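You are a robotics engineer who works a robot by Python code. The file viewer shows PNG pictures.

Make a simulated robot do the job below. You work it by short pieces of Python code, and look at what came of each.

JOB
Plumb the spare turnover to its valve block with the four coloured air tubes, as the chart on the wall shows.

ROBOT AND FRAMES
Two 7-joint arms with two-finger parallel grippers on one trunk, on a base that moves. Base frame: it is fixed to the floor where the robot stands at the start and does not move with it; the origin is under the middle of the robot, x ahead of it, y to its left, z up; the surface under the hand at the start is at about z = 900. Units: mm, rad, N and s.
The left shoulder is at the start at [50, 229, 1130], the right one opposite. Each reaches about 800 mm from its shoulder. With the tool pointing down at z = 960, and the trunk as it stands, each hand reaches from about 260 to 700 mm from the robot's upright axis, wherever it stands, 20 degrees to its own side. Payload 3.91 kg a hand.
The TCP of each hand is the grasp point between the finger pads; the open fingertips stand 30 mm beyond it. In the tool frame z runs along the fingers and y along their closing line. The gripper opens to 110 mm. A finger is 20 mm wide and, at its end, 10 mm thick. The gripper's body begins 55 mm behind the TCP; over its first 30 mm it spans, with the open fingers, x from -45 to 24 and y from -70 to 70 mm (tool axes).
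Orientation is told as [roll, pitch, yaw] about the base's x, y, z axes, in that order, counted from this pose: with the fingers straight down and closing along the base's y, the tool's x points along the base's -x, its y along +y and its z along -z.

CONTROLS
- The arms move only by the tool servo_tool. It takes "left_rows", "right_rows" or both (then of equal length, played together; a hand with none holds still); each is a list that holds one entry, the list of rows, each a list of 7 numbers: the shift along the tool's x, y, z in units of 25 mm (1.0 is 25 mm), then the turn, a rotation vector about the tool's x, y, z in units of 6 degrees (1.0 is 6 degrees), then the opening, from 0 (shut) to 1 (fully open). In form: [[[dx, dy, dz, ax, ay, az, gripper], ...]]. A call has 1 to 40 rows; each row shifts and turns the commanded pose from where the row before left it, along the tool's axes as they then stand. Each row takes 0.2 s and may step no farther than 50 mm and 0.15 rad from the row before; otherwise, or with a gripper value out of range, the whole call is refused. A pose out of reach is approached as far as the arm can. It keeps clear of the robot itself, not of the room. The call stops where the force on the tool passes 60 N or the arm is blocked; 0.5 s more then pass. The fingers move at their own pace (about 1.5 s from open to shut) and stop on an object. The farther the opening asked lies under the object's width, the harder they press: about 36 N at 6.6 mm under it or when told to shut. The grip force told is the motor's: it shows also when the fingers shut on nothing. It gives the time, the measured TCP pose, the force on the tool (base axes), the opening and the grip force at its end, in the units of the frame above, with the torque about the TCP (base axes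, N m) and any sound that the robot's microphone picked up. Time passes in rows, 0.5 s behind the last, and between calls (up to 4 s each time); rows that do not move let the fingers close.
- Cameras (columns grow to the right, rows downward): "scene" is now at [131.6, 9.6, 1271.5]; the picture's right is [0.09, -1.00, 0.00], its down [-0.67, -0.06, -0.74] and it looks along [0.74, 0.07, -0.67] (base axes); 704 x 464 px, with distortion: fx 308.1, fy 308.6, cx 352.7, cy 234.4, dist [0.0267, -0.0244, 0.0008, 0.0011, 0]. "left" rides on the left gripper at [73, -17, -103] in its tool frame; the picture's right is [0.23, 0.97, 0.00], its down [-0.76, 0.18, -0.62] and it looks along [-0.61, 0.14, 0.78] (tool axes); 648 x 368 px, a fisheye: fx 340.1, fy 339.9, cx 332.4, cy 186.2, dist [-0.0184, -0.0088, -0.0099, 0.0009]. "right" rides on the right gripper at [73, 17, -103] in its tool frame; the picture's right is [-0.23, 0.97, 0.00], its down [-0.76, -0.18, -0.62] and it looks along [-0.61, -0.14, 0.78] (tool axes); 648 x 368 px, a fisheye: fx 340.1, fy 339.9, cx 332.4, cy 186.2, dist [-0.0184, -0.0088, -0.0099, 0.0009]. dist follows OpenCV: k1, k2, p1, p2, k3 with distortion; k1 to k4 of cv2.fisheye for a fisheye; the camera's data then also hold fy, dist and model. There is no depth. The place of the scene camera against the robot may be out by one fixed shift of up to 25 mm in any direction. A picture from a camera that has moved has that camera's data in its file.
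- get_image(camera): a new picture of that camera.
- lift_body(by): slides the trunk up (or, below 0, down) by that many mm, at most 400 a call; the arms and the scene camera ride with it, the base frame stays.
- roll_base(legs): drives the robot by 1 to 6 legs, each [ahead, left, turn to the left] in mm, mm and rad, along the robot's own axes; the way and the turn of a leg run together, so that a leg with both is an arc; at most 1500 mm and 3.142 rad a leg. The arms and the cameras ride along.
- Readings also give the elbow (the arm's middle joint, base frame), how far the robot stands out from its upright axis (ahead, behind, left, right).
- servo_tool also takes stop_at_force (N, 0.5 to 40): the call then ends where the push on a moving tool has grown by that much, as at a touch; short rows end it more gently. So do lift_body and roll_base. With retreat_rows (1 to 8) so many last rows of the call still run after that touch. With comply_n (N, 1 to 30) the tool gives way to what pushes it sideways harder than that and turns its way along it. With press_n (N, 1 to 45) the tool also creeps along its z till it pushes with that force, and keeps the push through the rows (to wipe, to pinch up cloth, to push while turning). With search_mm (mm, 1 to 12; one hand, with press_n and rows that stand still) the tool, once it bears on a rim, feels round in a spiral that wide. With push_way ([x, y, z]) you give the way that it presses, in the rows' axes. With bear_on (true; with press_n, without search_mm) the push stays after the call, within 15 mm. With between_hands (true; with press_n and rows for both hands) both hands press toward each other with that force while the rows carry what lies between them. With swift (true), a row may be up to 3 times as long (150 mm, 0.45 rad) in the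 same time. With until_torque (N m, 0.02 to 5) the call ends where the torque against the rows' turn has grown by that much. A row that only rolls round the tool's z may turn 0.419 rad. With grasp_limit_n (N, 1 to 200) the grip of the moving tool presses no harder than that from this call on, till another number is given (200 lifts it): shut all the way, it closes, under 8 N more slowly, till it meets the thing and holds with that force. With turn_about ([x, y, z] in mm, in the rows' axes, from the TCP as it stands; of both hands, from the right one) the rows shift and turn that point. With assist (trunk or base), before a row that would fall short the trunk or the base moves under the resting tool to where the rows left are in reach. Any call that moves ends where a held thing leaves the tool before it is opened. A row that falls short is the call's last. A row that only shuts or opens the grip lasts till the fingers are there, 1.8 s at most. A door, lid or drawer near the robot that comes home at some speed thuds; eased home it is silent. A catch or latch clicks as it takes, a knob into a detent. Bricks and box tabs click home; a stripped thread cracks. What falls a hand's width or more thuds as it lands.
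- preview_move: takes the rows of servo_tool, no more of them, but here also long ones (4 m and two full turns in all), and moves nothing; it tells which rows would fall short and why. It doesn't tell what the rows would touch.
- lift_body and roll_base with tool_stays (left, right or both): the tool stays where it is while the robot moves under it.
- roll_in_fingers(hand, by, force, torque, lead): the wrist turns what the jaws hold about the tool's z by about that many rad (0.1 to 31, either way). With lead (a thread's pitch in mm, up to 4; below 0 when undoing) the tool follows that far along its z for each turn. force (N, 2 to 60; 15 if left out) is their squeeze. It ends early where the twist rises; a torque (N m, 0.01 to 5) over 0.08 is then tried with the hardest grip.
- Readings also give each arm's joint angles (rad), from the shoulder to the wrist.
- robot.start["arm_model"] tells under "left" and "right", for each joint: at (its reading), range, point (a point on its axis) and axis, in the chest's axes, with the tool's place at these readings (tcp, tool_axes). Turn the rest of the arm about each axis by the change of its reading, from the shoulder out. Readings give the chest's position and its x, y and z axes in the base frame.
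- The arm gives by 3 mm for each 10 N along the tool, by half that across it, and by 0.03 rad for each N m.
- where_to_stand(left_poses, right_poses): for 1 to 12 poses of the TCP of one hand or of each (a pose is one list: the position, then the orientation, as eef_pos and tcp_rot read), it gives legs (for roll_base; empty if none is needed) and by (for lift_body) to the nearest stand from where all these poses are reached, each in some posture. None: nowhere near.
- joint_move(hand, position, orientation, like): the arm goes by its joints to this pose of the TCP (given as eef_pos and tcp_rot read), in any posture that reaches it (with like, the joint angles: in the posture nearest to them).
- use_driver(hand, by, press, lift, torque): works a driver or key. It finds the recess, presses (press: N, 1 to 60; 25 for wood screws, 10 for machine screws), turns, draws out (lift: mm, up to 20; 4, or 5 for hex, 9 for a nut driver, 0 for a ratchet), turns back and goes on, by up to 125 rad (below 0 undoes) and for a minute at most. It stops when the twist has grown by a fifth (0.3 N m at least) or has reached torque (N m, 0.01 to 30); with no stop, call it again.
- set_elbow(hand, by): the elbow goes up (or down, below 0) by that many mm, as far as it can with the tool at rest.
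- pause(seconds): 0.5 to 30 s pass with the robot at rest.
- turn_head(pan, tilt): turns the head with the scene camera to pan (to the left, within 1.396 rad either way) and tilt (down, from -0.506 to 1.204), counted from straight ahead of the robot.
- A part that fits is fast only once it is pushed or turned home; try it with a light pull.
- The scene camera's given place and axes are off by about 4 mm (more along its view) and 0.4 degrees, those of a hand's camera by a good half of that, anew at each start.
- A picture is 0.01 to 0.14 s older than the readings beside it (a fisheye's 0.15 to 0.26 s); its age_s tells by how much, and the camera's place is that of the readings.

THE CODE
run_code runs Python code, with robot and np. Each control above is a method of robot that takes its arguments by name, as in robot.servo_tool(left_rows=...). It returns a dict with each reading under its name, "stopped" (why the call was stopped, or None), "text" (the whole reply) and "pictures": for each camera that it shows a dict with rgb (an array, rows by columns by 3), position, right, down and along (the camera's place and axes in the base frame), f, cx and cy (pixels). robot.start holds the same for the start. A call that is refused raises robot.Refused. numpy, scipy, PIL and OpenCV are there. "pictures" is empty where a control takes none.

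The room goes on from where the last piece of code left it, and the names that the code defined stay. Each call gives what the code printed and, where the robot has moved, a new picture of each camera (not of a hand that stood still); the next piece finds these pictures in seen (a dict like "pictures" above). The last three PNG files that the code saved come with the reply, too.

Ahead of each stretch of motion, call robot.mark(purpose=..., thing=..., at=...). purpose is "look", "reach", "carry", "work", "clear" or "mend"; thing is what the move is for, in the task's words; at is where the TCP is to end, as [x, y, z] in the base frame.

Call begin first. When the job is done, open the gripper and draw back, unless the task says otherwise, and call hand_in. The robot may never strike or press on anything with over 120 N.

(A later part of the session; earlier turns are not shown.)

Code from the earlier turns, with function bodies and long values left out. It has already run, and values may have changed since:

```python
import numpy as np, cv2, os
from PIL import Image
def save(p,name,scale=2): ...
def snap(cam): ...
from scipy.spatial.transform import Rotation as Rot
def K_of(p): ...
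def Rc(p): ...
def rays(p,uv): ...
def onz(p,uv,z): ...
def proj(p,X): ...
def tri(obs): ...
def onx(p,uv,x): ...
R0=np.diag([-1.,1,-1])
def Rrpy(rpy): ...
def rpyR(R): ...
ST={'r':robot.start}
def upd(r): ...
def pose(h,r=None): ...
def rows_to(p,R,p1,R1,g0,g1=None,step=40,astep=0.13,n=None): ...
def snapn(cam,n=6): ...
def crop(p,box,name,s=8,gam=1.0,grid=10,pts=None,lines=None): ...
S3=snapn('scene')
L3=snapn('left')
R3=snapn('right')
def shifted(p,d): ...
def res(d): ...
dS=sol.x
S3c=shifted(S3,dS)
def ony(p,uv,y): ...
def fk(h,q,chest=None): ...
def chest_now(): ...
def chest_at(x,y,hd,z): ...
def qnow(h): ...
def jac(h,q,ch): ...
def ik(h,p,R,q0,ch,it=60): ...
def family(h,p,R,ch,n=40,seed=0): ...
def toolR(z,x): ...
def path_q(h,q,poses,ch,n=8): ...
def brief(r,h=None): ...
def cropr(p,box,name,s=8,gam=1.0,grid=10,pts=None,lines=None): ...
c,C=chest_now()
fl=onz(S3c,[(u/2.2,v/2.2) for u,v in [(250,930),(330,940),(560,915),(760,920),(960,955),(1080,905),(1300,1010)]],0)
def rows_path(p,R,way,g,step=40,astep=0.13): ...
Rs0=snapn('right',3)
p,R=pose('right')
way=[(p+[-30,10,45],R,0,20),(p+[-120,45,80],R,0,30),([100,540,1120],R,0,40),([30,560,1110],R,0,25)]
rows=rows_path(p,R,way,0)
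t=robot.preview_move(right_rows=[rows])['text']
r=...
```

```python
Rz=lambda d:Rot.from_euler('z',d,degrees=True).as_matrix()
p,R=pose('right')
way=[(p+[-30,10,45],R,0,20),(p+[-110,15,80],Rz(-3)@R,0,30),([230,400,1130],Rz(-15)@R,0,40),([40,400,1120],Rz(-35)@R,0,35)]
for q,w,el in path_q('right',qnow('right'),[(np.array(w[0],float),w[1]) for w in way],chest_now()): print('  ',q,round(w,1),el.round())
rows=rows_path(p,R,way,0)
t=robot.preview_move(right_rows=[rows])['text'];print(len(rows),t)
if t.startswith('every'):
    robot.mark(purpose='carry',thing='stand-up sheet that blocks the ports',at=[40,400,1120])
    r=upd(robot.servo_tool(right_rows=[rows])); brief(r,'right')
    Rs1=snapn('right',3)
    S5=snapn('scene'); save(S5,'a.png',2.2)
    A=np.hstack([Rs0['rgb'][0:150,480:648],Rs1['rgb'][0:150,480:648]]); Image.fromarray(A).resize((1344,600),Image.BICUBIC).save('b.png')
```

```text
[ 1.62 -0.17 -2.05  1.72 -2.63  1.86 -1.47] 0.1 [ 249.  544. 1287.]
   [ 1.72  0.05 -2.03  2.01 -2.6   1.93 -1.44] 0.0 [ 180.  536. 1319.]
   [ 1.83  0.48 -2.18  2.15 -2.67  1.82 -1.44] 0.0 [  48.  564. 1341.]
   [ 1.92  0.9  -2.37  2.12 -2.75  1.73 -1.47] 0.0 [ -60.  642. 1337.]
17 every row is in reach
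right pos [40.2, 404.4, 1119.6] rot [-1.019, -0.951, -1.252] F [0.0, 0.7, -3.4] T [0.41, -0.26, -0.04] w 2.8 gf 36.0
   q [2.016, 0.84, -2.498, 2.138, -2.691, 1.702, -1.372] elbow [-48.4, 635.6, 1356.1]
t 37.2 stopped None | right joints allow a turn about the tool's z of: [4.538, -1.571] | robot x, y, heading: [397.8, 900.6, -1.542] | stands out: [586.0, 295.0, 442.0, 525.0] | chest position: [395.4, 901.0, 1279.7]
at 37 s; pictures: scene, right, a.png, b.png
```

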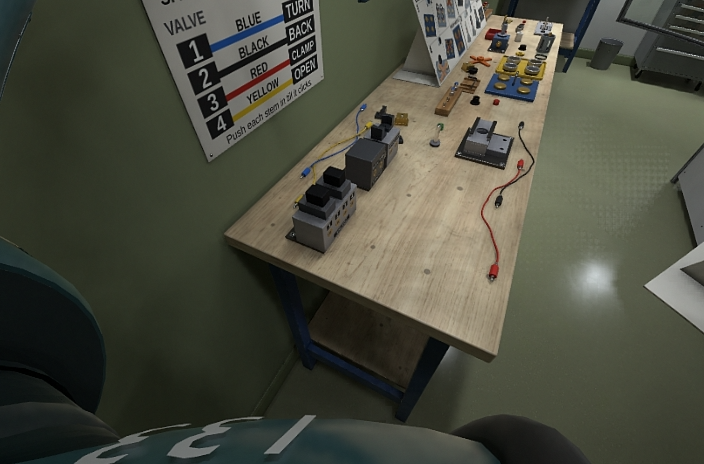

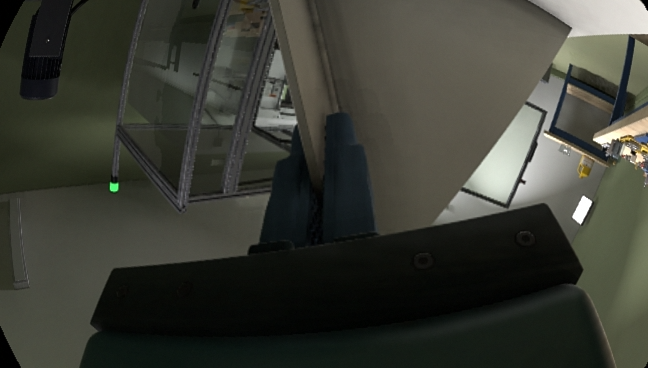

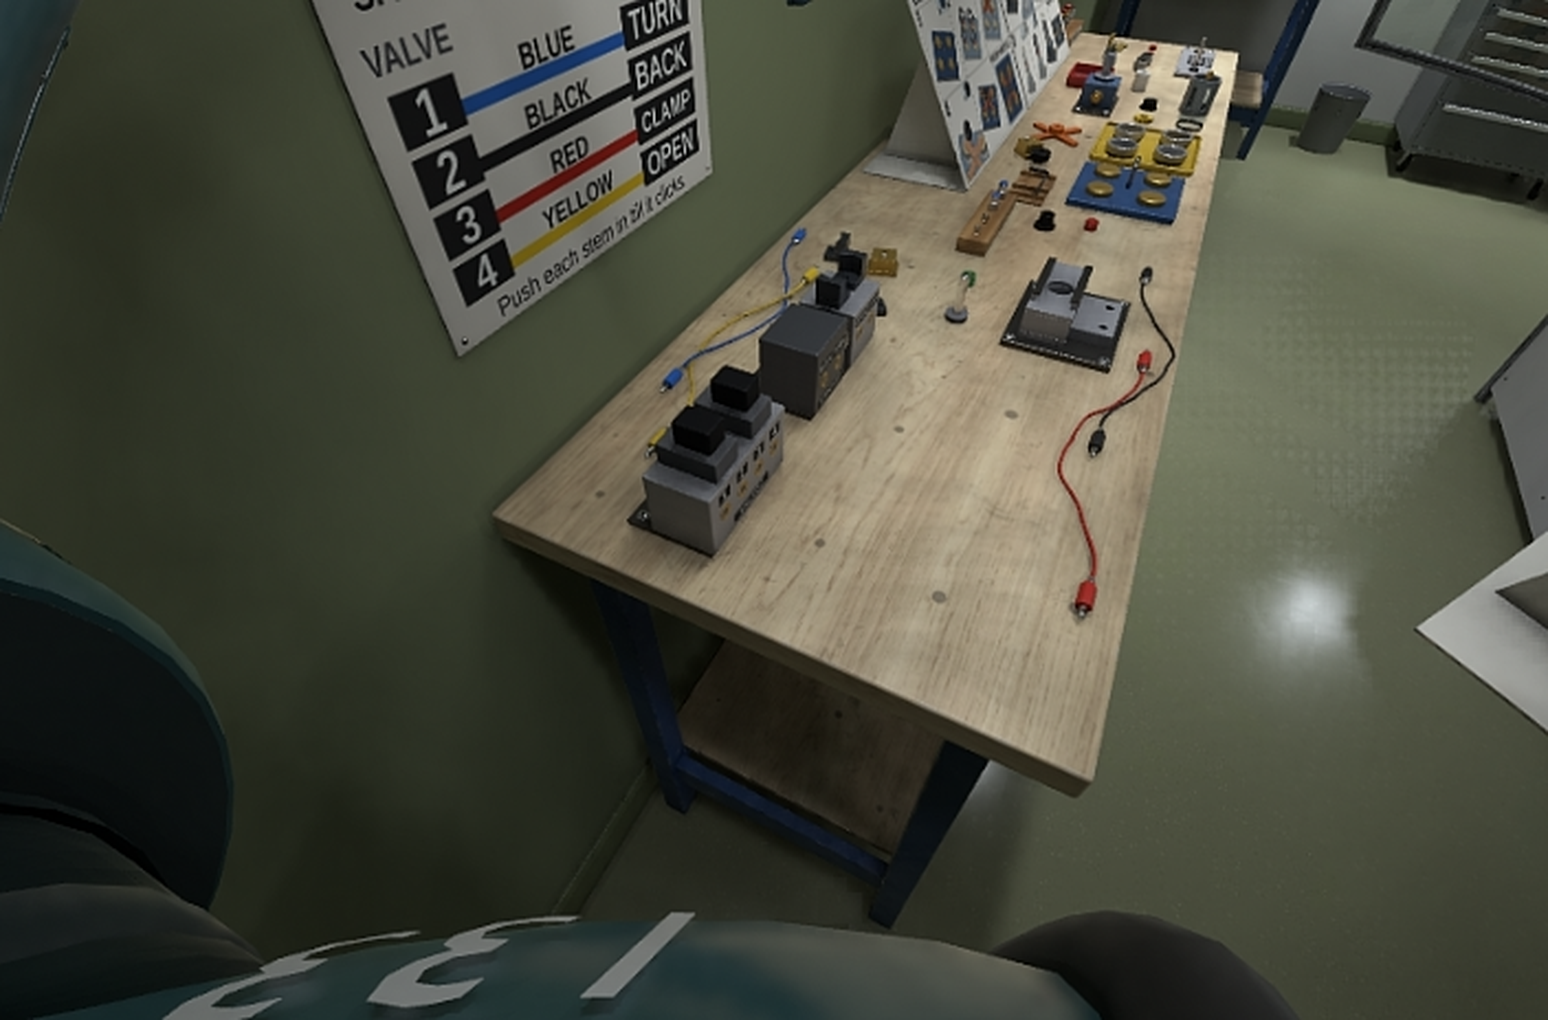

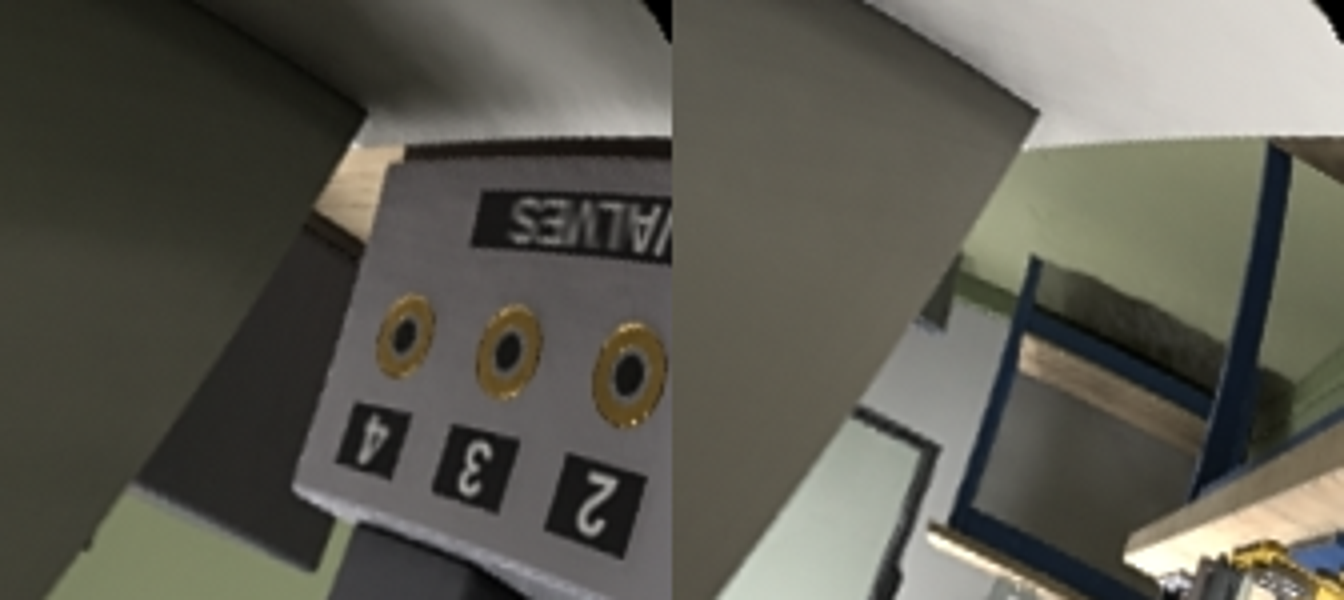

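```python
def leg_to(a,b):
    # constant-twist leg from pose a to pose b
    th=b[2]-a[2]; d=Rot.from_euler('z',-a[2]).apply([b[0]-a[0],b[1]-a[1],0])[:2]
    if abs(th)<1e-6: return [float(d[0]),float(d[1]),0.0]
    V=np.array([[np.sin(th),-(1-np.cos(th))],[1-np.cos(th),np.sin(th)]])/th
    v=np.linalg.solve(V,d); return [float(v[0]),float(v[1]),float(th)]
def sim_legs(a,legs,n=10):
    out=[np.array(a,float)]
    for l in legs:
        for k in range(n):
            x,y,h=out[-1]; hm=h+l[2]/n/2
            out.append(np.array([x+(np.cos(hm)*l[0]-np.sin(hm)*l[1])/n,y+(np.sin(hm)*l[0]+np.cos(hm)*l[1])/n,h+l[2]/n]))
    return np.array(out)
def bench_d(x,y): return np.hypot(np.maximum(307-x,0),np.maximum(y-507,0))
def base_now(): return np.array(ST['r']['robot x, y, heading'],float)
def chk(a,legs,ptsR):
    T=sim_legs(a,legs); print('min bench dist',bench_d(T[:,0],T[:,1]).min().round(),'end',T[-1])
    for nm,(u,v) in ptsR.items():
        X=T[:,0]+np.cos(T[:,2])*u-np.sin(T[:,2])*v; Y=T[:,1]+np.sin(T[:,2])*u+np.cos(T[:,2])*v
        print(nm,'x',X.min().round(),X.max().round(),'end',X[-1].round(),Y[-1].round())
print('panel',tri([(R3,(15,155)),(Rs1,(40,50))]))
a=base_now(); w1=np.array([60,790,np.radians(-72)]); w2=np.array([-10,480,np.radians(-62)])
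legs=[leg_to(a,w1),leg_to(w1,w2)];print(legs)
chk(a,legs,{'standfar':(777,-655),'standrear':(890,-500),'lefthand':(560,350),'lelbow':(290,445)})
ch=chest_at(*w2,1200)
def Rplug(yaw,pitch=15,roll=0):
    # stem direction at angle yaw (deg) in the plane, tool leaning back from the stem by pitch
    return Rz(yaw)@Rot.from_euler('x',roll,degrees=True).as_matrix()@Rot.from_euler('y',-pitch,degrees=True).as_matrix()@R0
print(Rplug(0))
for nm,pp_,RR in [('red',[343,340,930],Rplug(90)),('v3',[615,370,972],Rplug(0)),('redfar',[360,10,930],Rplug(-90)),('clamp',[630,75,972],Rplug(0)),('black',[372,125,930],Rplug(90))]:
    F=family('left',np.array(pp_,float),RR,ch,30); F=[q for q in F if q[1]<1.57]
    print(nm,len(F))
    for q in sorted(F,key=lambda q:(np.sign(q[5]),q[0]))[::max(1,len(F)//7)]: print('  ',q,fk('left',q,ch)[2][3].round())
```

```text
panel (array([-338.18,  510.17, 1121.46]), [10.2, 10.2])
[[51.51076417094816, -352.9145714380145, 0.2853629385640828], [258.3330872423927, -185.7977215559495, 0.17453292519943298]]
min bench dist 309.0 end [-10.01 479.99  -1.08]
standfar x -323.0 -224.0 end -224.0 -514.0
standrear x -141.0 -34.0 end -34.0 -541.0
lefthand x 559.0 764.0 end 562.0 150.0
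lelbow x 519.0 851.0 end 519.0 433.0
[[-0.97  0.    0.26]
 [ 0.    1.    0.  ]
 [-0.26  0.   -0.97]]
red 10
   [ 1.27  1.08 -1.57  2.26  1.46 -1.66 -2.43] [ 522.  529. 1152.]
   [ 1.55  1.06 -1.88  2.26  1.52 -1.52 -2.42] [ 525.  518. 1190.]
   [ 1.86  0.97 -2.23  2.26  1.61 -1.34 -2.42] [ 520.  498. 1241.]
   [ 0.67  0.96 -0.88  2.26 -1.84  1.99  0.64] [ 493.  546. 1060.]
   [ 0.99  1.06 -1.25  2.26 -1.74  1.8   0.69] [ 514.  538. 1112.]
   [ 1.41  1.08 -1.72  2.26 -1.65  1.6   0.71] [ 524.  524. 1170.]
   [ 1.74  1.02 -2.1   2.26 -1.57  1.41  0.72] [ 523.  506. 1220.]
   [ 1.95  0.92 -2.35  2.26 -1.5   1.26  0.72] [ 515.  488. 1260.]
   [ 2.04  0.86 -2.47  2.26 -1.46  1.17  0.71] [ 508.  477. 1283.]
   [ 2.11  0.8  -2.56  2.26 -1.42  1.09  0.69] [ 499.  466. 1301.]
v3 21
   [ 0.11  1.36 -0.09  1.88  1.12 -1.6   1.39] [ 496.  662. 1136.]
   [ 0.74 -0.03  0.86  1.88 -0.7  -1.99 -0.11] [323. 352. 980.]
   [ 1.32  1.54 -1.45  1.88  1.26 -1.41  1.46] [ 503.  662. 1194.]
   [ 2.04  1.53 -2.2   1.88  1.28 -1.38  1.47] [ 503.  660. 1203.]
   [ 0.16  0.94  0.19  1.88 -2.39  1.95 -2.02] [ 461.  620. 1026.]
   [ 1.75 -0.25  1.9   1.87  1.63  1.02  2.58] [ 306.  250. 1249.]
   [ 2.1   1.52 -2.26  1.88 -1.86  1.38 -1.67] [ 504.  660. 1204.]
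redfar 17
   [ 0.77 -0.37  0.18  1.28 -0.3  -1.78 -0.51] [ 220.  302. 1004.]
   [ 0.81  0.03 -0.38  1.28  0.35 -1.77 -0.08] [328. 335. 999.]
   [ 1.08  0.35 -1.02  1.28  0.95 -1.5   0.26] [ 420.  350. 1068.]
   [ 1.41  0.43 -1.6   1.28  1.36 -1.2   0.4 ] [ 449.  344. 1154.]
   [ 1.78  0.31 -2.24  1.28  1.87 -0.82  0.38] [ 424.  319. 1251.]
   [ 0.77 -0.37  0.18  1.28  2.85  1.78  2.64] [ 221.  302. 1004.]
   [ 1.48  0.43 -1.71  1.28 -1.7   1.14 -2.73] [ 449.  340. 1172.]
   [ 1.55  0.42 -1.83  1.28 -1.62  1.07 -2.73] [ 447.  336. 1190.]
   [ 1.9   0.19 -2.49  1.28 -0.98  0.68 -2.87] [ 397.  305. 1283.]
clamp 26
   [ 1.21  0.13  0.16  0.59 -0.31 -1.62  0.85] [ 392.  305. 1109.]
   [ 1.32  0.41 -0.93  0.59  0.76 -1.55  1.15] [ 445.  343. 1140.]
   [ 1.4  -0.1   1.25  0.59 -1.38 -1.39  0.64] [ 349.  266. 1154.]
   [ 1.68  0.4  -2.25  0.59  1.92 -1.22  1.23] [ 447.  337. 1218.]
   [ 1.71  0.37 -2.43  0.59  2.09 -1.18  1.21] [ 441.  332. 1227.]
   [ 1.22  0.09  0.3   0.59  2.7   1.61 -2.33] [ 385.  299. 1111.]
   [ 1.39  0.44 -1.19  0.58 -2.15  1.5  -1.95] [ 452.  346. 1155.]
   [ 1.61  0.44 -1.99  0.58 -1.46  1.29 -1.9 ] [ 453.  342. 1204.]
   [ 1.67  0.41 -2.22  0.58 -1.25  1.23 -1.91] [ 447.  337. 1217.]
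black 12
   [ 1.42  0.5  -1.61  1.35  1.56 -1.68 -2.77] [ 462.  360. 1156.]
   [ 1.52  0.49 -1.77  1.35  1.67 -1.59 -2.77] [ 462.  355. 1181.]
   [ 1.84  0.33 -2.34  1.36  2.11 -1.26 -2.88] [ 430.  328. 1267.]
   [ 1.11  0.44 -1.1   1.35 -1.96  1.97  0.31] [ 441.  366. 1079.]
   [ 1.13  0.45 -1.14  1.35 -1.92  1.94  0.32] [ 444.  366. 1085.]
   [ 1.31  0.5  -1.44  1.35 -1.7   1.77  0.37] [ 459.  363. 1131.]
   [ 1.48  0.5  -1.7   1.35 -1.52  1.63  0.37] [ 462.  357. 1171.]
   [ 1.73  0.42 -2.12  1.35 -1.22  1.39  0.32] [ 448.  340. 1235.]
   [ 1.79  0.38 -2.23  1.35 -1.12  1.32  0.29] [ 439.  334. 1252.]
   [ 1.81  0.36 -2.26  1.35 -1.09  1.3   0.28] [ 436.  332. 1256.]
   [ 1.85  0.33 -2.34  1.35 -1.02  1.26  0.26] [ 429.  328. 1267.]
   [ 1.94  0.22 -2.56  1.35 -0.8   1.14  0.16] [ 402.  313. 1295.]
at 37 s; pictures: none, as the robot has not moved
```

```python
robot.mark(purpose='look',thing='floor space to the right',at=[40,404,1120])
r=upd(robot.turn_head(pan=-1.2,tilt=0.3))
S6=snapn('scene',2); save(S6,'a.png',2)
crop(R3,(0,0,170,260),'b.png',4,0.6); crop(Rs1,(0,0,200,300),'c.png',3.5,0.6)
```

```text
at 39 s; pictures: scene, a.png, b.png, c.png
```

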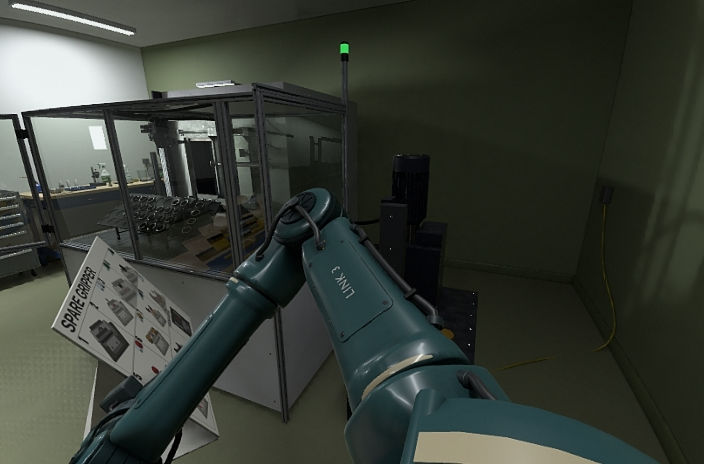

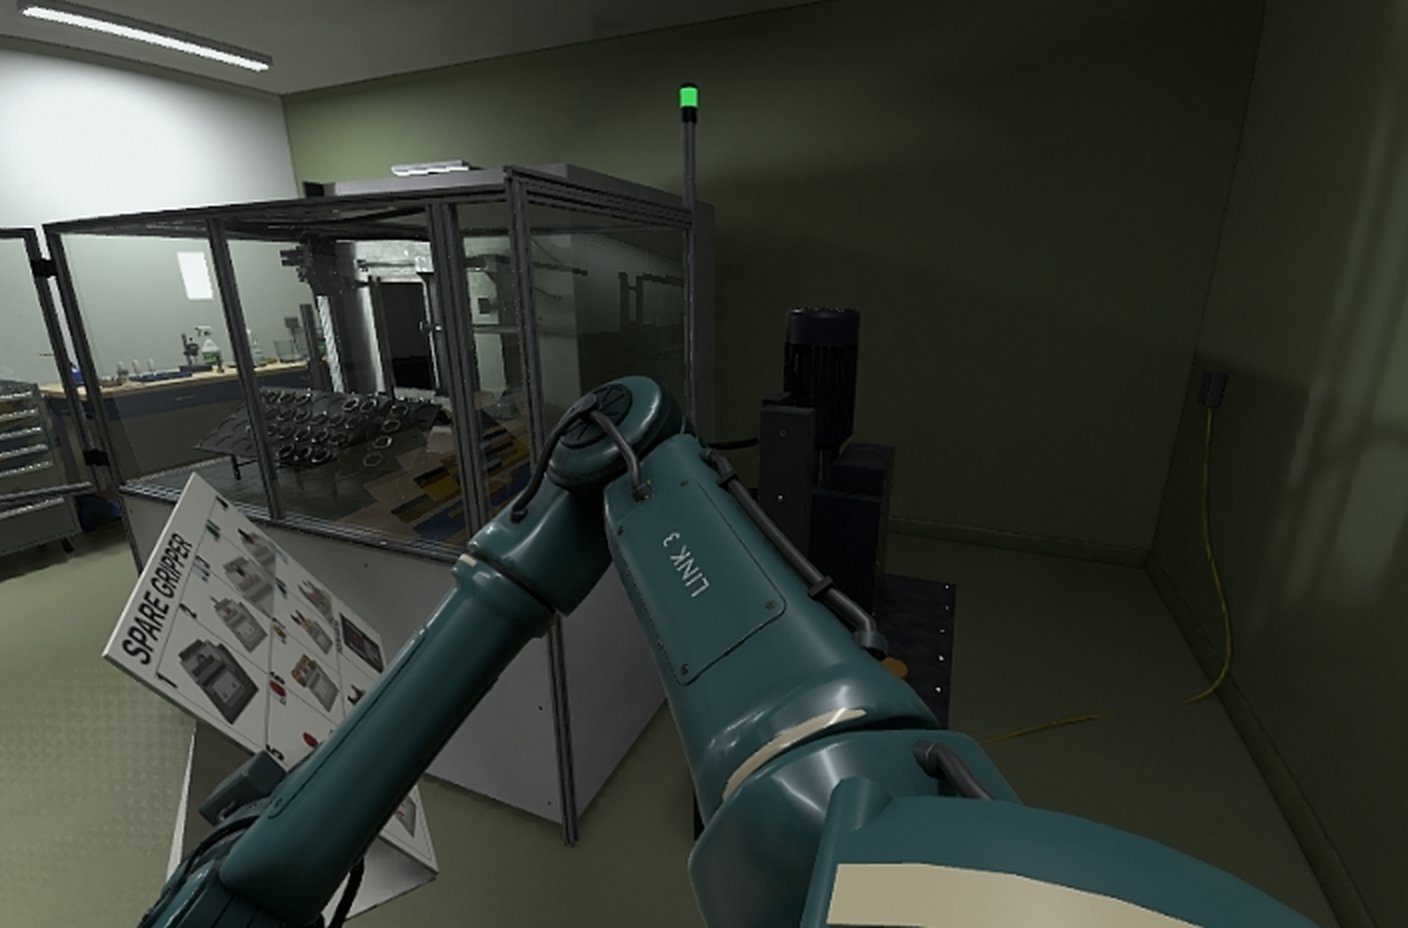

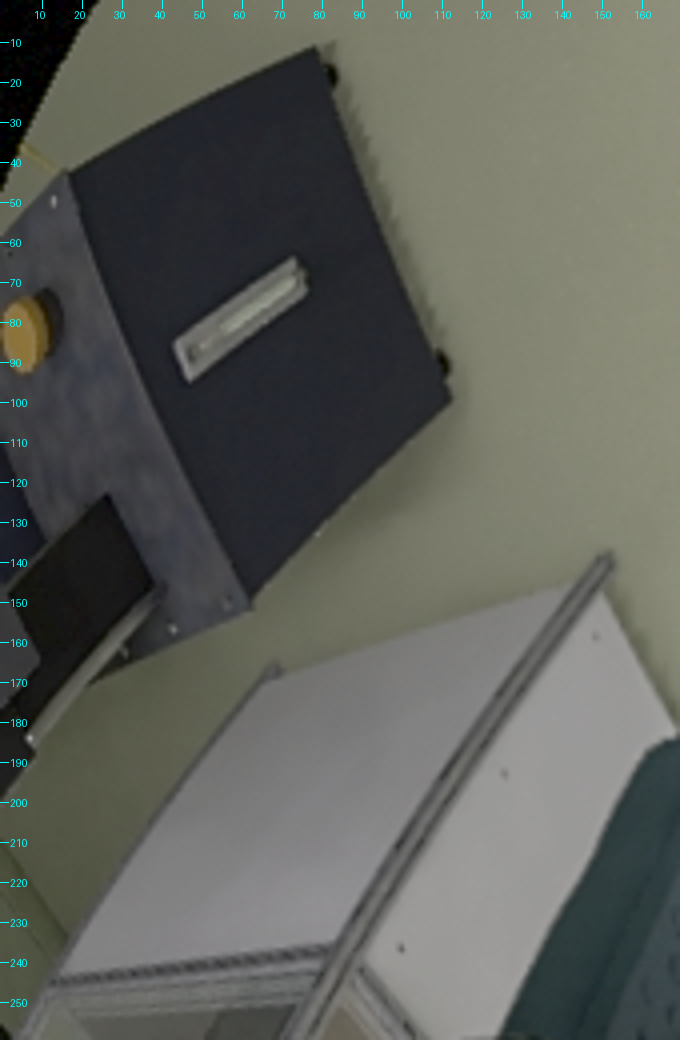

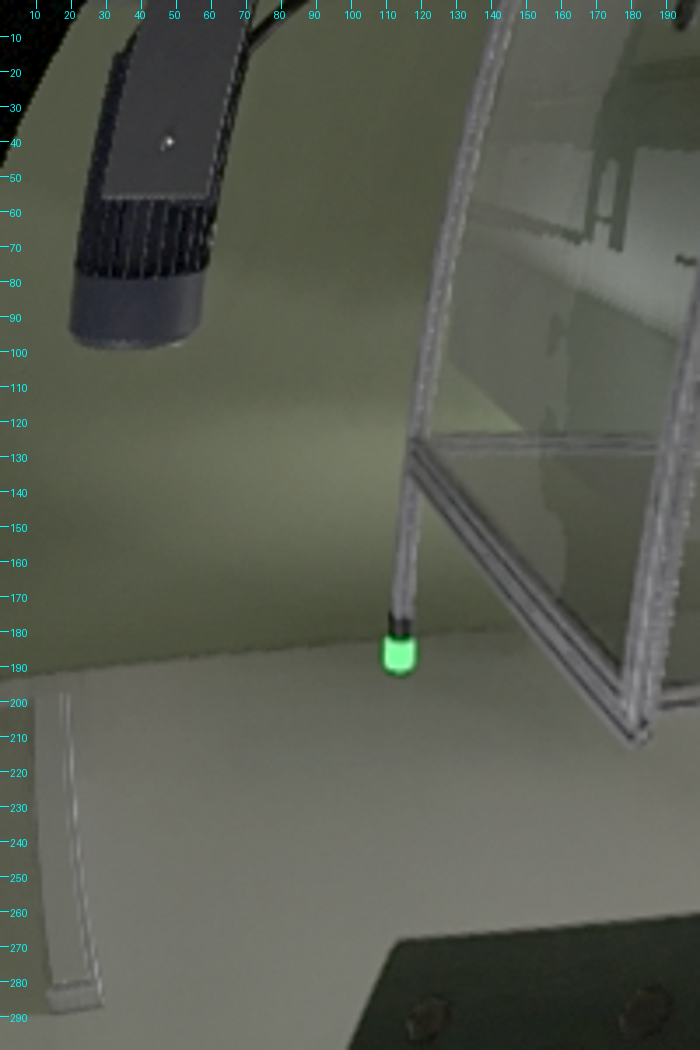

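```python
a=base_now(); w1=np.array([50,790,np.radians(-72)]); w2=np.array([-12,400,np.radians(-52)])
legs=[leg_to(a,w1),leg_to(w1,w2)];print(legs)
chk(a,legs,{'standfar':(777,-655),'standrear':(890,-500),'lefthand':(560,350),'lelbow':(290,445)})
robot.mark(purpose='reach',thing='red air tube',at=[343,320,1150])
r=upd(robot.turn_head(pan=0.6,tilt=0.8))
r=upd(robot.roll_base(legs=legs)); brief(r)
S7=snapn('scene');L7=snapn('left'); save(S7,'a.png',2.2)
ch=chest_now(); q0=qnow('left')
tgt=np.array([343,310,1150.])
q1,e,ea=ik('left',tgt,Rplug(90),[1.9,1.0,-1.9,2.2,-1.6,1.6,0.7],ch); print(q1,e,ea)
for s in np.linspace(0,1,9):
    t,Rt,P,A=fk('left',q0+(q1-q0)*s,ch); print('  ',s,t.round(),P[3].round(),P[5].round())
```

```text
[[49.78145214773333, -362.9002886131369, 0.2853629385640828], [316.84850224091826, -239.04845181632317, 0.34906585039886584]]
min bench dist 315.0 end [-12.01 399.98  -0.91]
standfar x -333.0 -50.0 end -50.0 -616.0
standrear x -151.0 142.0 end 142.0 -609.0
lefthand x 556.0 764.0 end 609.0 174.0
lelbow x 517.0 851.0 end 517.0 445.0
left pos [552.2, 149.9, 1339.1] rot [0.003, -0.003, -0.894] F [0.4, 0.1, -0.2] T [-0.01, 0.0, -0.02] w 109.8 gf 0.0
   q [-1.11, 2.56, 1.595, 1.023, 1.766, -2.002, 0.489] elbow [483.5, 411.6, 1400.3]
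right pos [16.5, -210.0, 1119.2] rot [-1.026, -0.95, -0.6] F [0.1, -0.2, -2.2] T [0.52, 0.05, 0.01] w 2.8 gf 36.0
   q [2.014, 0.834, -2.498, 2.135, -2.69, 1.707, -1.37] elbow [-191.2, -78.5, 1358.0]
t 47.8 stopped None | robot x, y, heading: [-1.9, 400.6, -0.896] | stands out: [587.0, 295.0, 442.0, 524.0] | chest position: [1.9, 399.9, 1278.9]
[ 1.97  0.93 -1.79  2.31 -1.16  1.7   0.67] 0.0037462845912810956 6.114312543887347e-06
   0.0 [ 553.  149. 1339.] [ 483.  412. 1399.] [ 552.  150. 1529.]
   0.125 [ 696.  223. 1442.] [ 473.  509. 1448.] [ 569.  256. 1579.]
   0.25 [ 777.  334. 1532.] [ 454.  604. 1446.] [ 595.  371. 1574.]
   0.375 [ 793.  389. 1543.] [ 443.  673. 1400.] [ 617.  457. 1516.]
   0.5 [ 746.  341. 1487.] [ 448.  698. 1335.] [ 622.  474. 1432.]
   0.625 [ 611.  236. 1410.] [ 469.  678. 1279.] [ 597.  421. 1366.]
   0.75 [ 419.  185. 1321.] [ 497.  625. 1258.] [ 531.  337. 1341.]
   0.875 [ 303.  232. 1211.] [ 517.  560. 1285.] [ 434.  276. 1340.]
   1.0 [ 343.  310. 1150.] [ 514.  508. 1352.] [ 343.  261. 1334.]
at 48 s; pictures: scene, right, left, a.png
```

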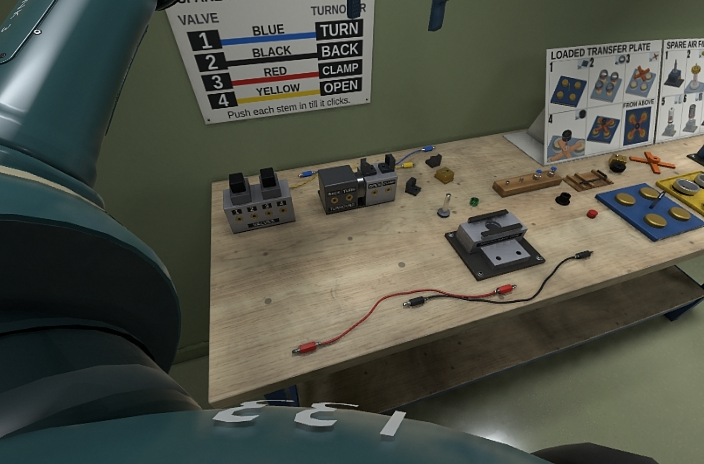

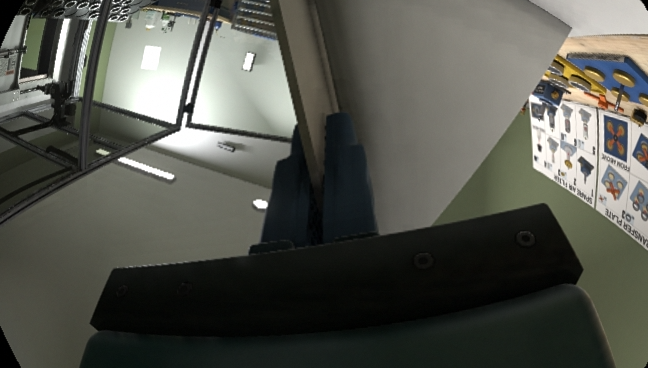

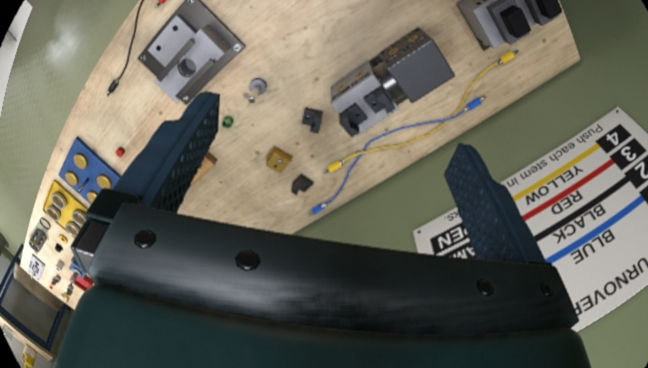

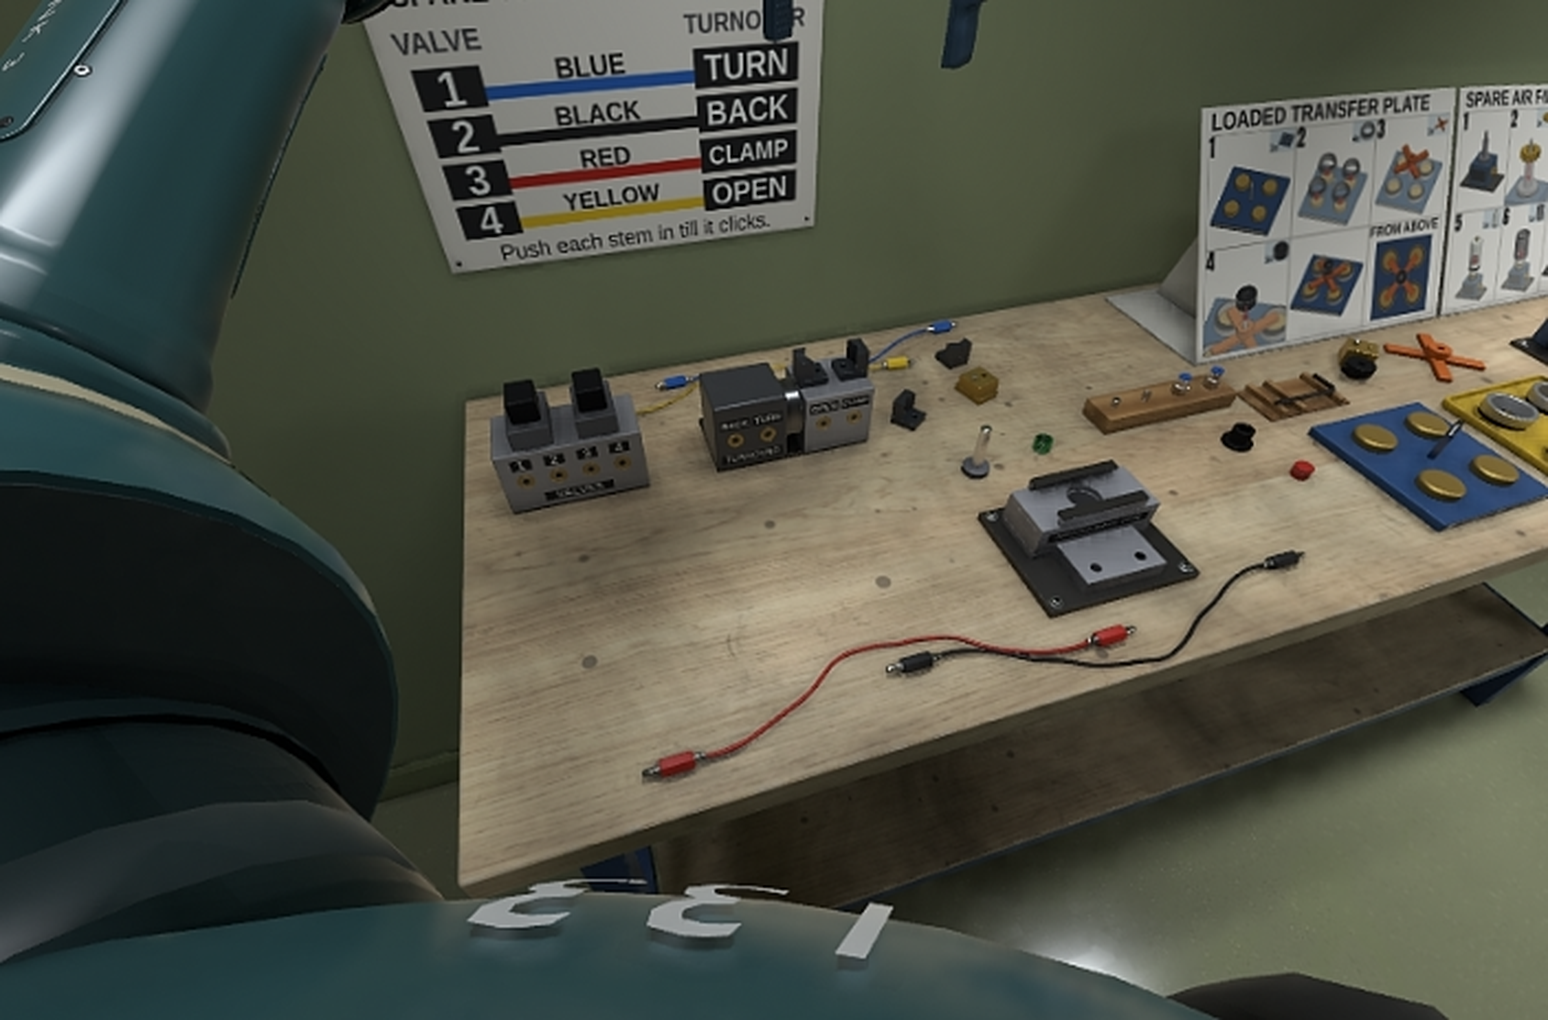

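```python
crop(S7,(300,150,420,230),'b.png',11,0.7)
q1,e,ea=ik('left',tgt,Rplug(90),[1.8,1.0,-1.7,2.3,-1.4,1.7,0.67],ch); print(q1)
robot.mark(purpose='reach',thing='red air tube',at=[float(x) for x in tgt])
try:
    r=upd(robot.joint_move(hand='left',position=[float(x) for x in tgt],orientation=[float(x) for x in rpyR(Rplug(90))],like=[float(x) for x in q1])); brief(r)
    L8=snapn('left'); save(L8,'a.png',2.4)
except robot.Refused as e: print('refused',e)
```

```text
[ 1.84  0.94 -1.65  2.31 -1.19  1.77  0.7 ]
left pos [344.4, 310.8, 1149.9] rot [0.003, -0.261, 1.574] F [0.3, 0.0, 0.1] T [-0.01, -0.02, -0.04] w 109.8 gf 0.1
   q [1.85, 0.946, -1.655, 2.311, -1.185, 1.766, 0.7] elbow [517.5, 506.1, 1331.1]
right pos [16.5, -209.6, 1119.1] rot [-1.028, -0.95, -0.599] F [0.1, -0.4, -2.9] T [0.52, 0.08, -0.02] w 2.8 gf 35.7
   q [2.019, 0.834, -2.499, 2.138, -2.686, 1.707, -1.372] elbow [-192.1, -77.9, 1354.8]
t 54.2 stopped None | robot x, y, heading: [-1.9, 400.4, -0.896] | stands out: [517.0, 295.0, 529.0, 524.0] | chest position: [0.9, 399.5, 1277.4]
at 54 s; pictures: scene, left, b.png, a.png
```

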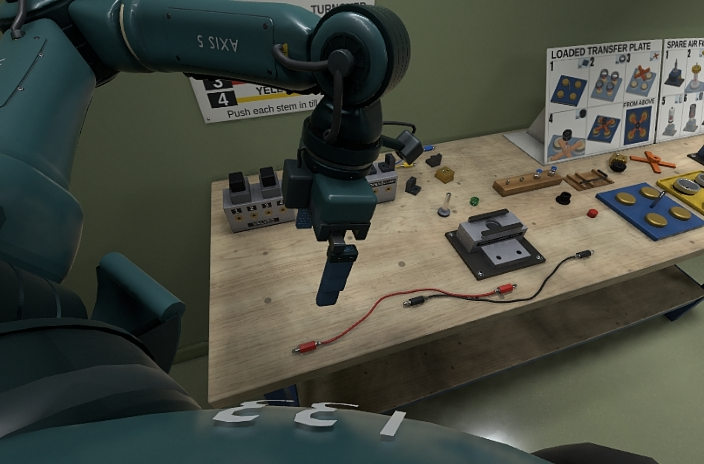

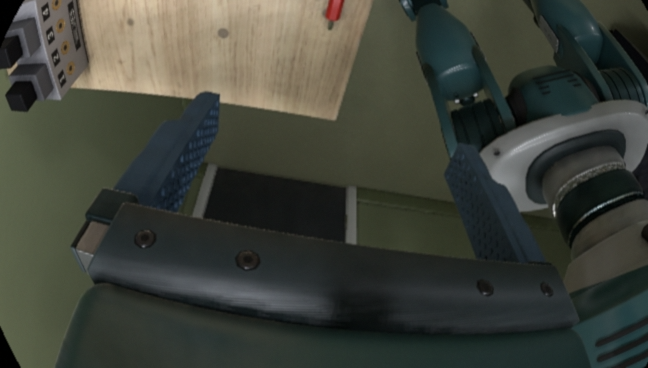

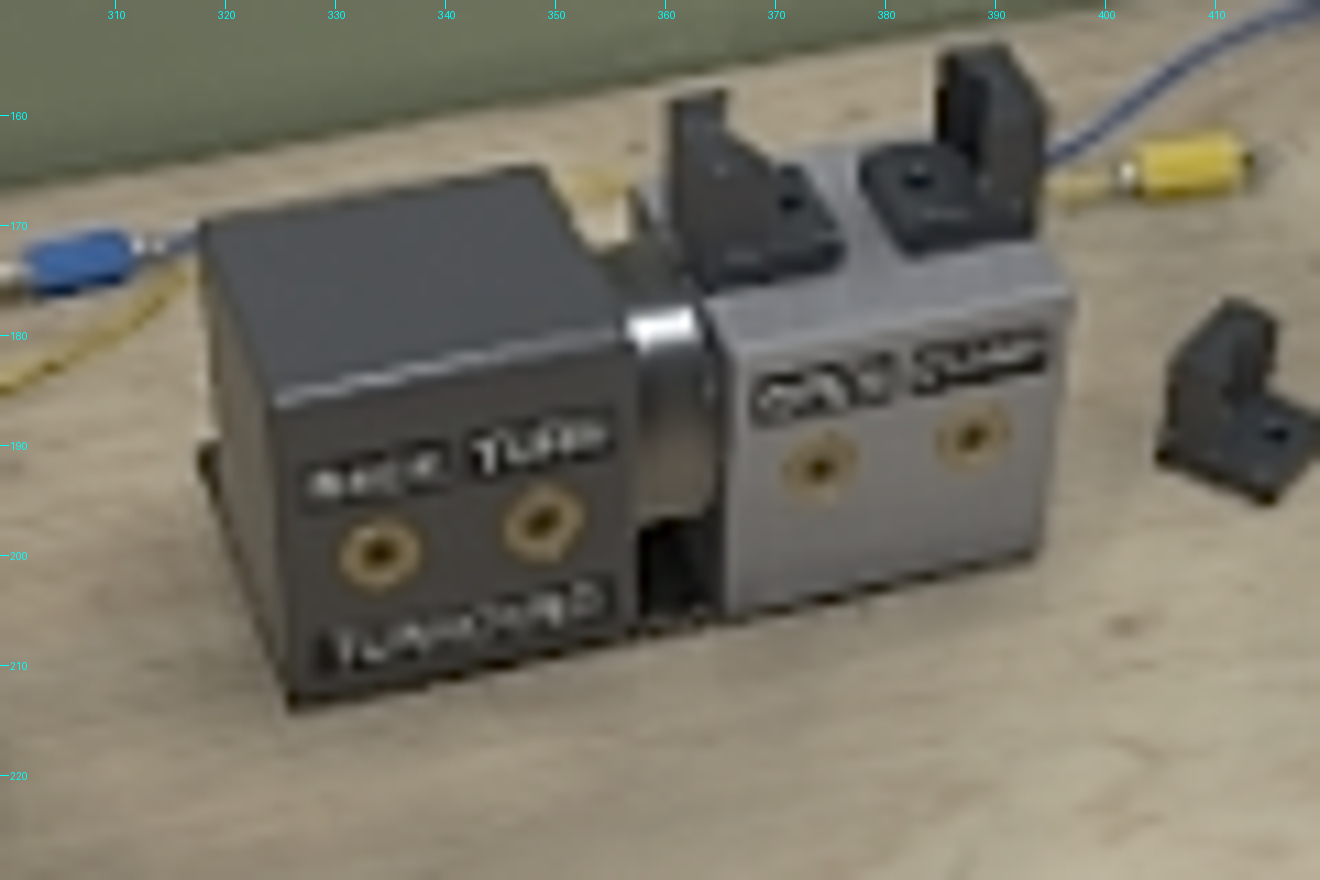

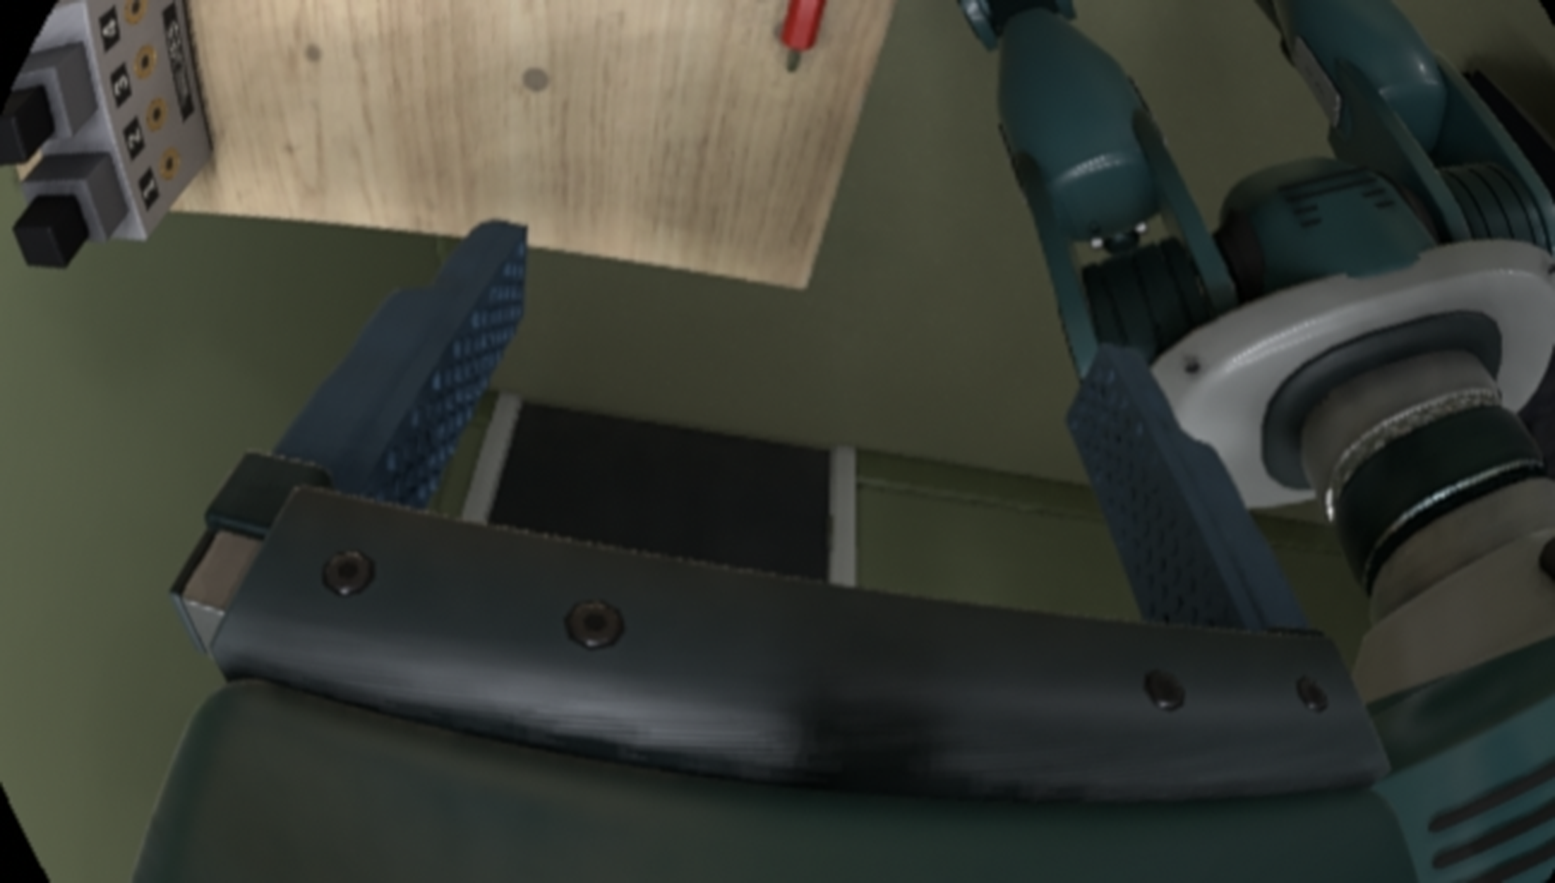

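```python
print(onz(L8,[(330,28.5),(332,19),(336,0)],907))
print('knots',onz(L8,[(223,33),(130.5,22),(336,120)],900),onz(shifted(S5,dS),[(938/2.2,597/2.2),(820/2.2,543/2.2)],900))
def tcp_for(point,R,tool_pt): return np.array(point,float)-R@np.array(tool_pt,float)
def mv(h,way,g0=None,**kw):
    p,R=pose(h); g0=GR[h] if g0 is None else g0
    rows=rows_path(p,R,way,g0)
    t=robot.preview_move(**{h+'_rows':[rows]})['text']
    if not t.startswith('every'):
        print('PREVIEW',t); return None
    r=upd(robot.servo_tool(**{h+'_rows':[rows]},**kw)); GR[h]=rows[-1][6]; brief(r,h); return r
GR={'left':1.0,'right':0.0}
def mark(purpose,thing,at): robot.mark(purpose=purpose,thing=thing,at=[float(round(x,1)) for x in at])
Rr=Rplug(90)
t1=tcp_for([342,343,907+45],Rr,[0,0,26])
mark('reach','red air tube',t1)
mv('left',[(t1,Rr,0.36)])
L9=snapn('left'); crop(L9,(220,20,460,240),'a.png',5,0.8)
```

```text
[[345.91 374.   907.  ]
 [346.43 362.44 907.  ]
 [347.51 340.12 907.  ]]
knots [[461.72 406.09 900.  ]
 [584.91 401.07 900.  ]
 [308.81 505.33 900.  ]] [[457.71 400.26 900.  ]
 [577.02 392.84 900.  ]]
left pos [342.2, 334.2, 981.3] rot [0.0, -0.266, 1.569] F [0.6, 0.8, -1.2] T [0.0, 0.02, 0.03] w 39.1 gf 0.1
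   q [1.504, 0.958, -1.957, 2.323, -1.731, 1.482, 0.709] elbow [522.2, 506.1, 1259.1]
t 55.7 stopped None | left joints allow a turn about the tool's z of: [3.665, -2.269] | robot x, y, heading: [-1.9, 400.3, -0.896] | stands out: [517.0, 295.0, 537.0, 524.0] | chest position: [0.8, 399.1, 1277.2]
at 56 s; pictures: scene, left, a.png
```

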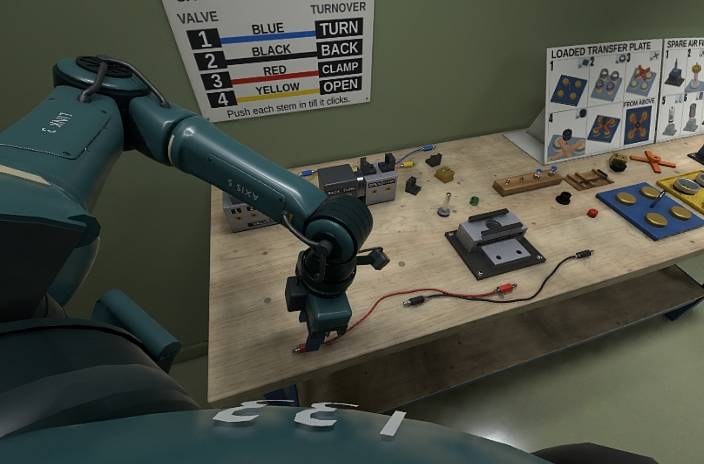

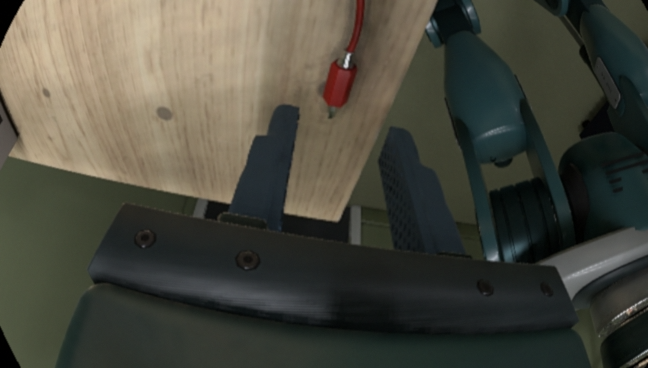

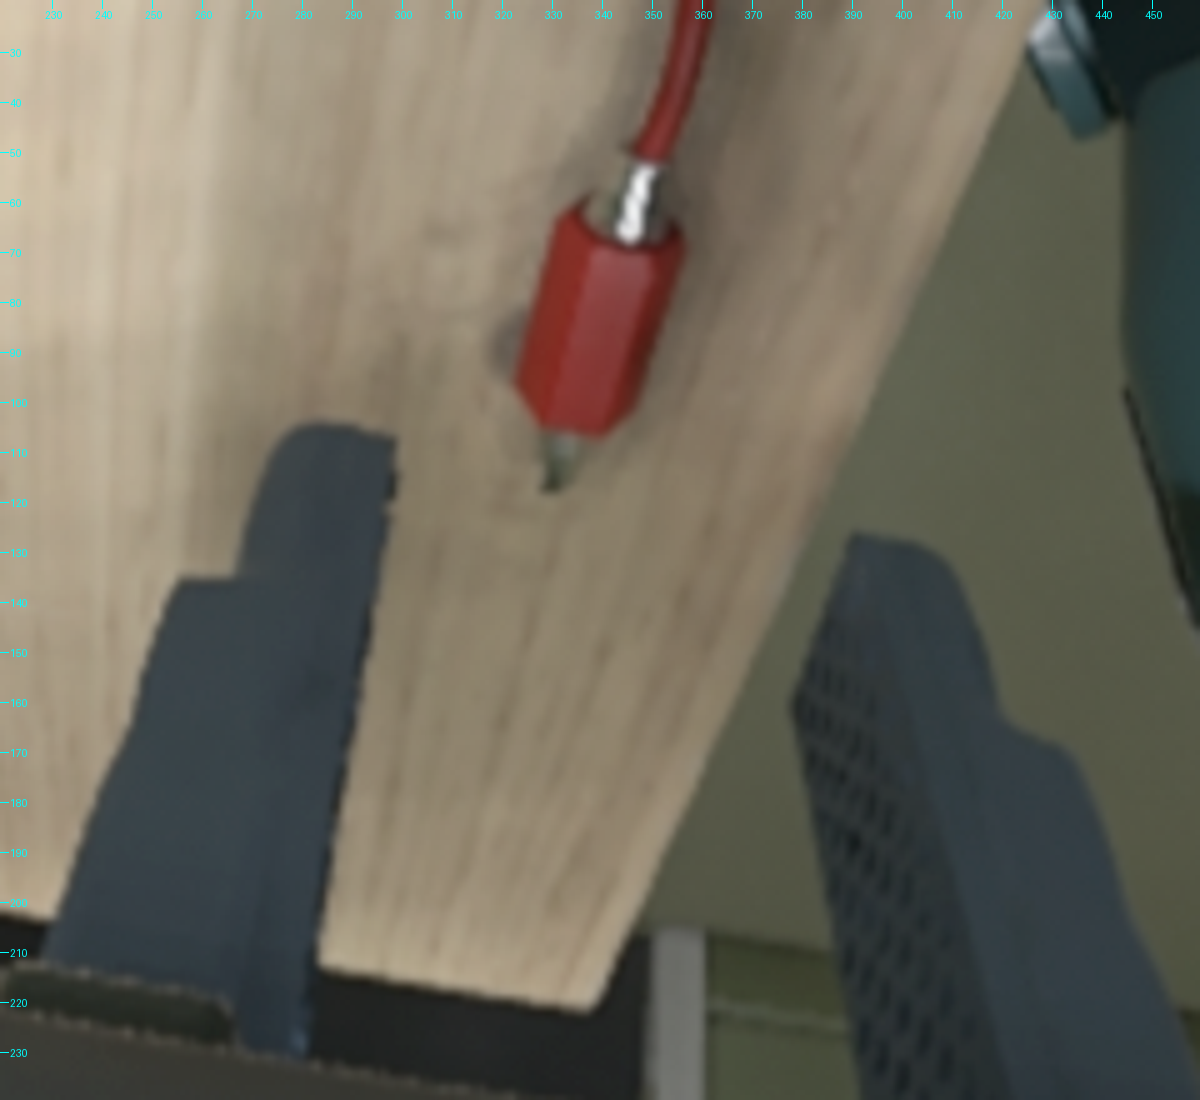

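```python
def cam_tool(p,tp,tR): return tR.T@(np.array(p['position'])-tp), tR.T@Rc(p)
tp,tR=pose('left'); cpos,cR=cam_tool(L9,tp,tR); print(cpos,cR.T)
CT=dict(L9); 
def toolcam(cpos,cR,base=L9):
    q=dict(base); q['position']=cpos; q['right'],q['down'],q['along']=cR.T; return q
TC=toolcam(cpos,cR)
w=39.1/2;W=109.8/2
print(proj(TC,[[10,-w,30],[10,w,30],[-10,w,30],[10,-W,30],[10,W,30],[-10,W,30],[-10,-W,30]]))
crop(L3,(170,70,250,170),'a.png',10,0.6,pts=proj(TC,[[10,-W,30],[-10,-W,30]]))
crop(L3,(420,120,500,220),'b.png',10,0.6,pts=proj(TC,[[10,W,30],[-10,W,30]]))
crop(L8,(0,0,240,130),'c.png',6,0.7)
```

```text
[  73.71  -15.58 -103.31] [[ 0.23  0.97  0.  ]
 [-0.76  0.18 -0.62]
 [-0.61  0.14  0.78]]
[[289.73 104.64]
 [376.94 122.77]
 [364.5  159.  ]
 [211.41  91.39]
 [447.15 139.97]
 [431.5  173.06]
 [209.41 130.17]]
at 56 s; pictures: a.png, b.png, c.png
```

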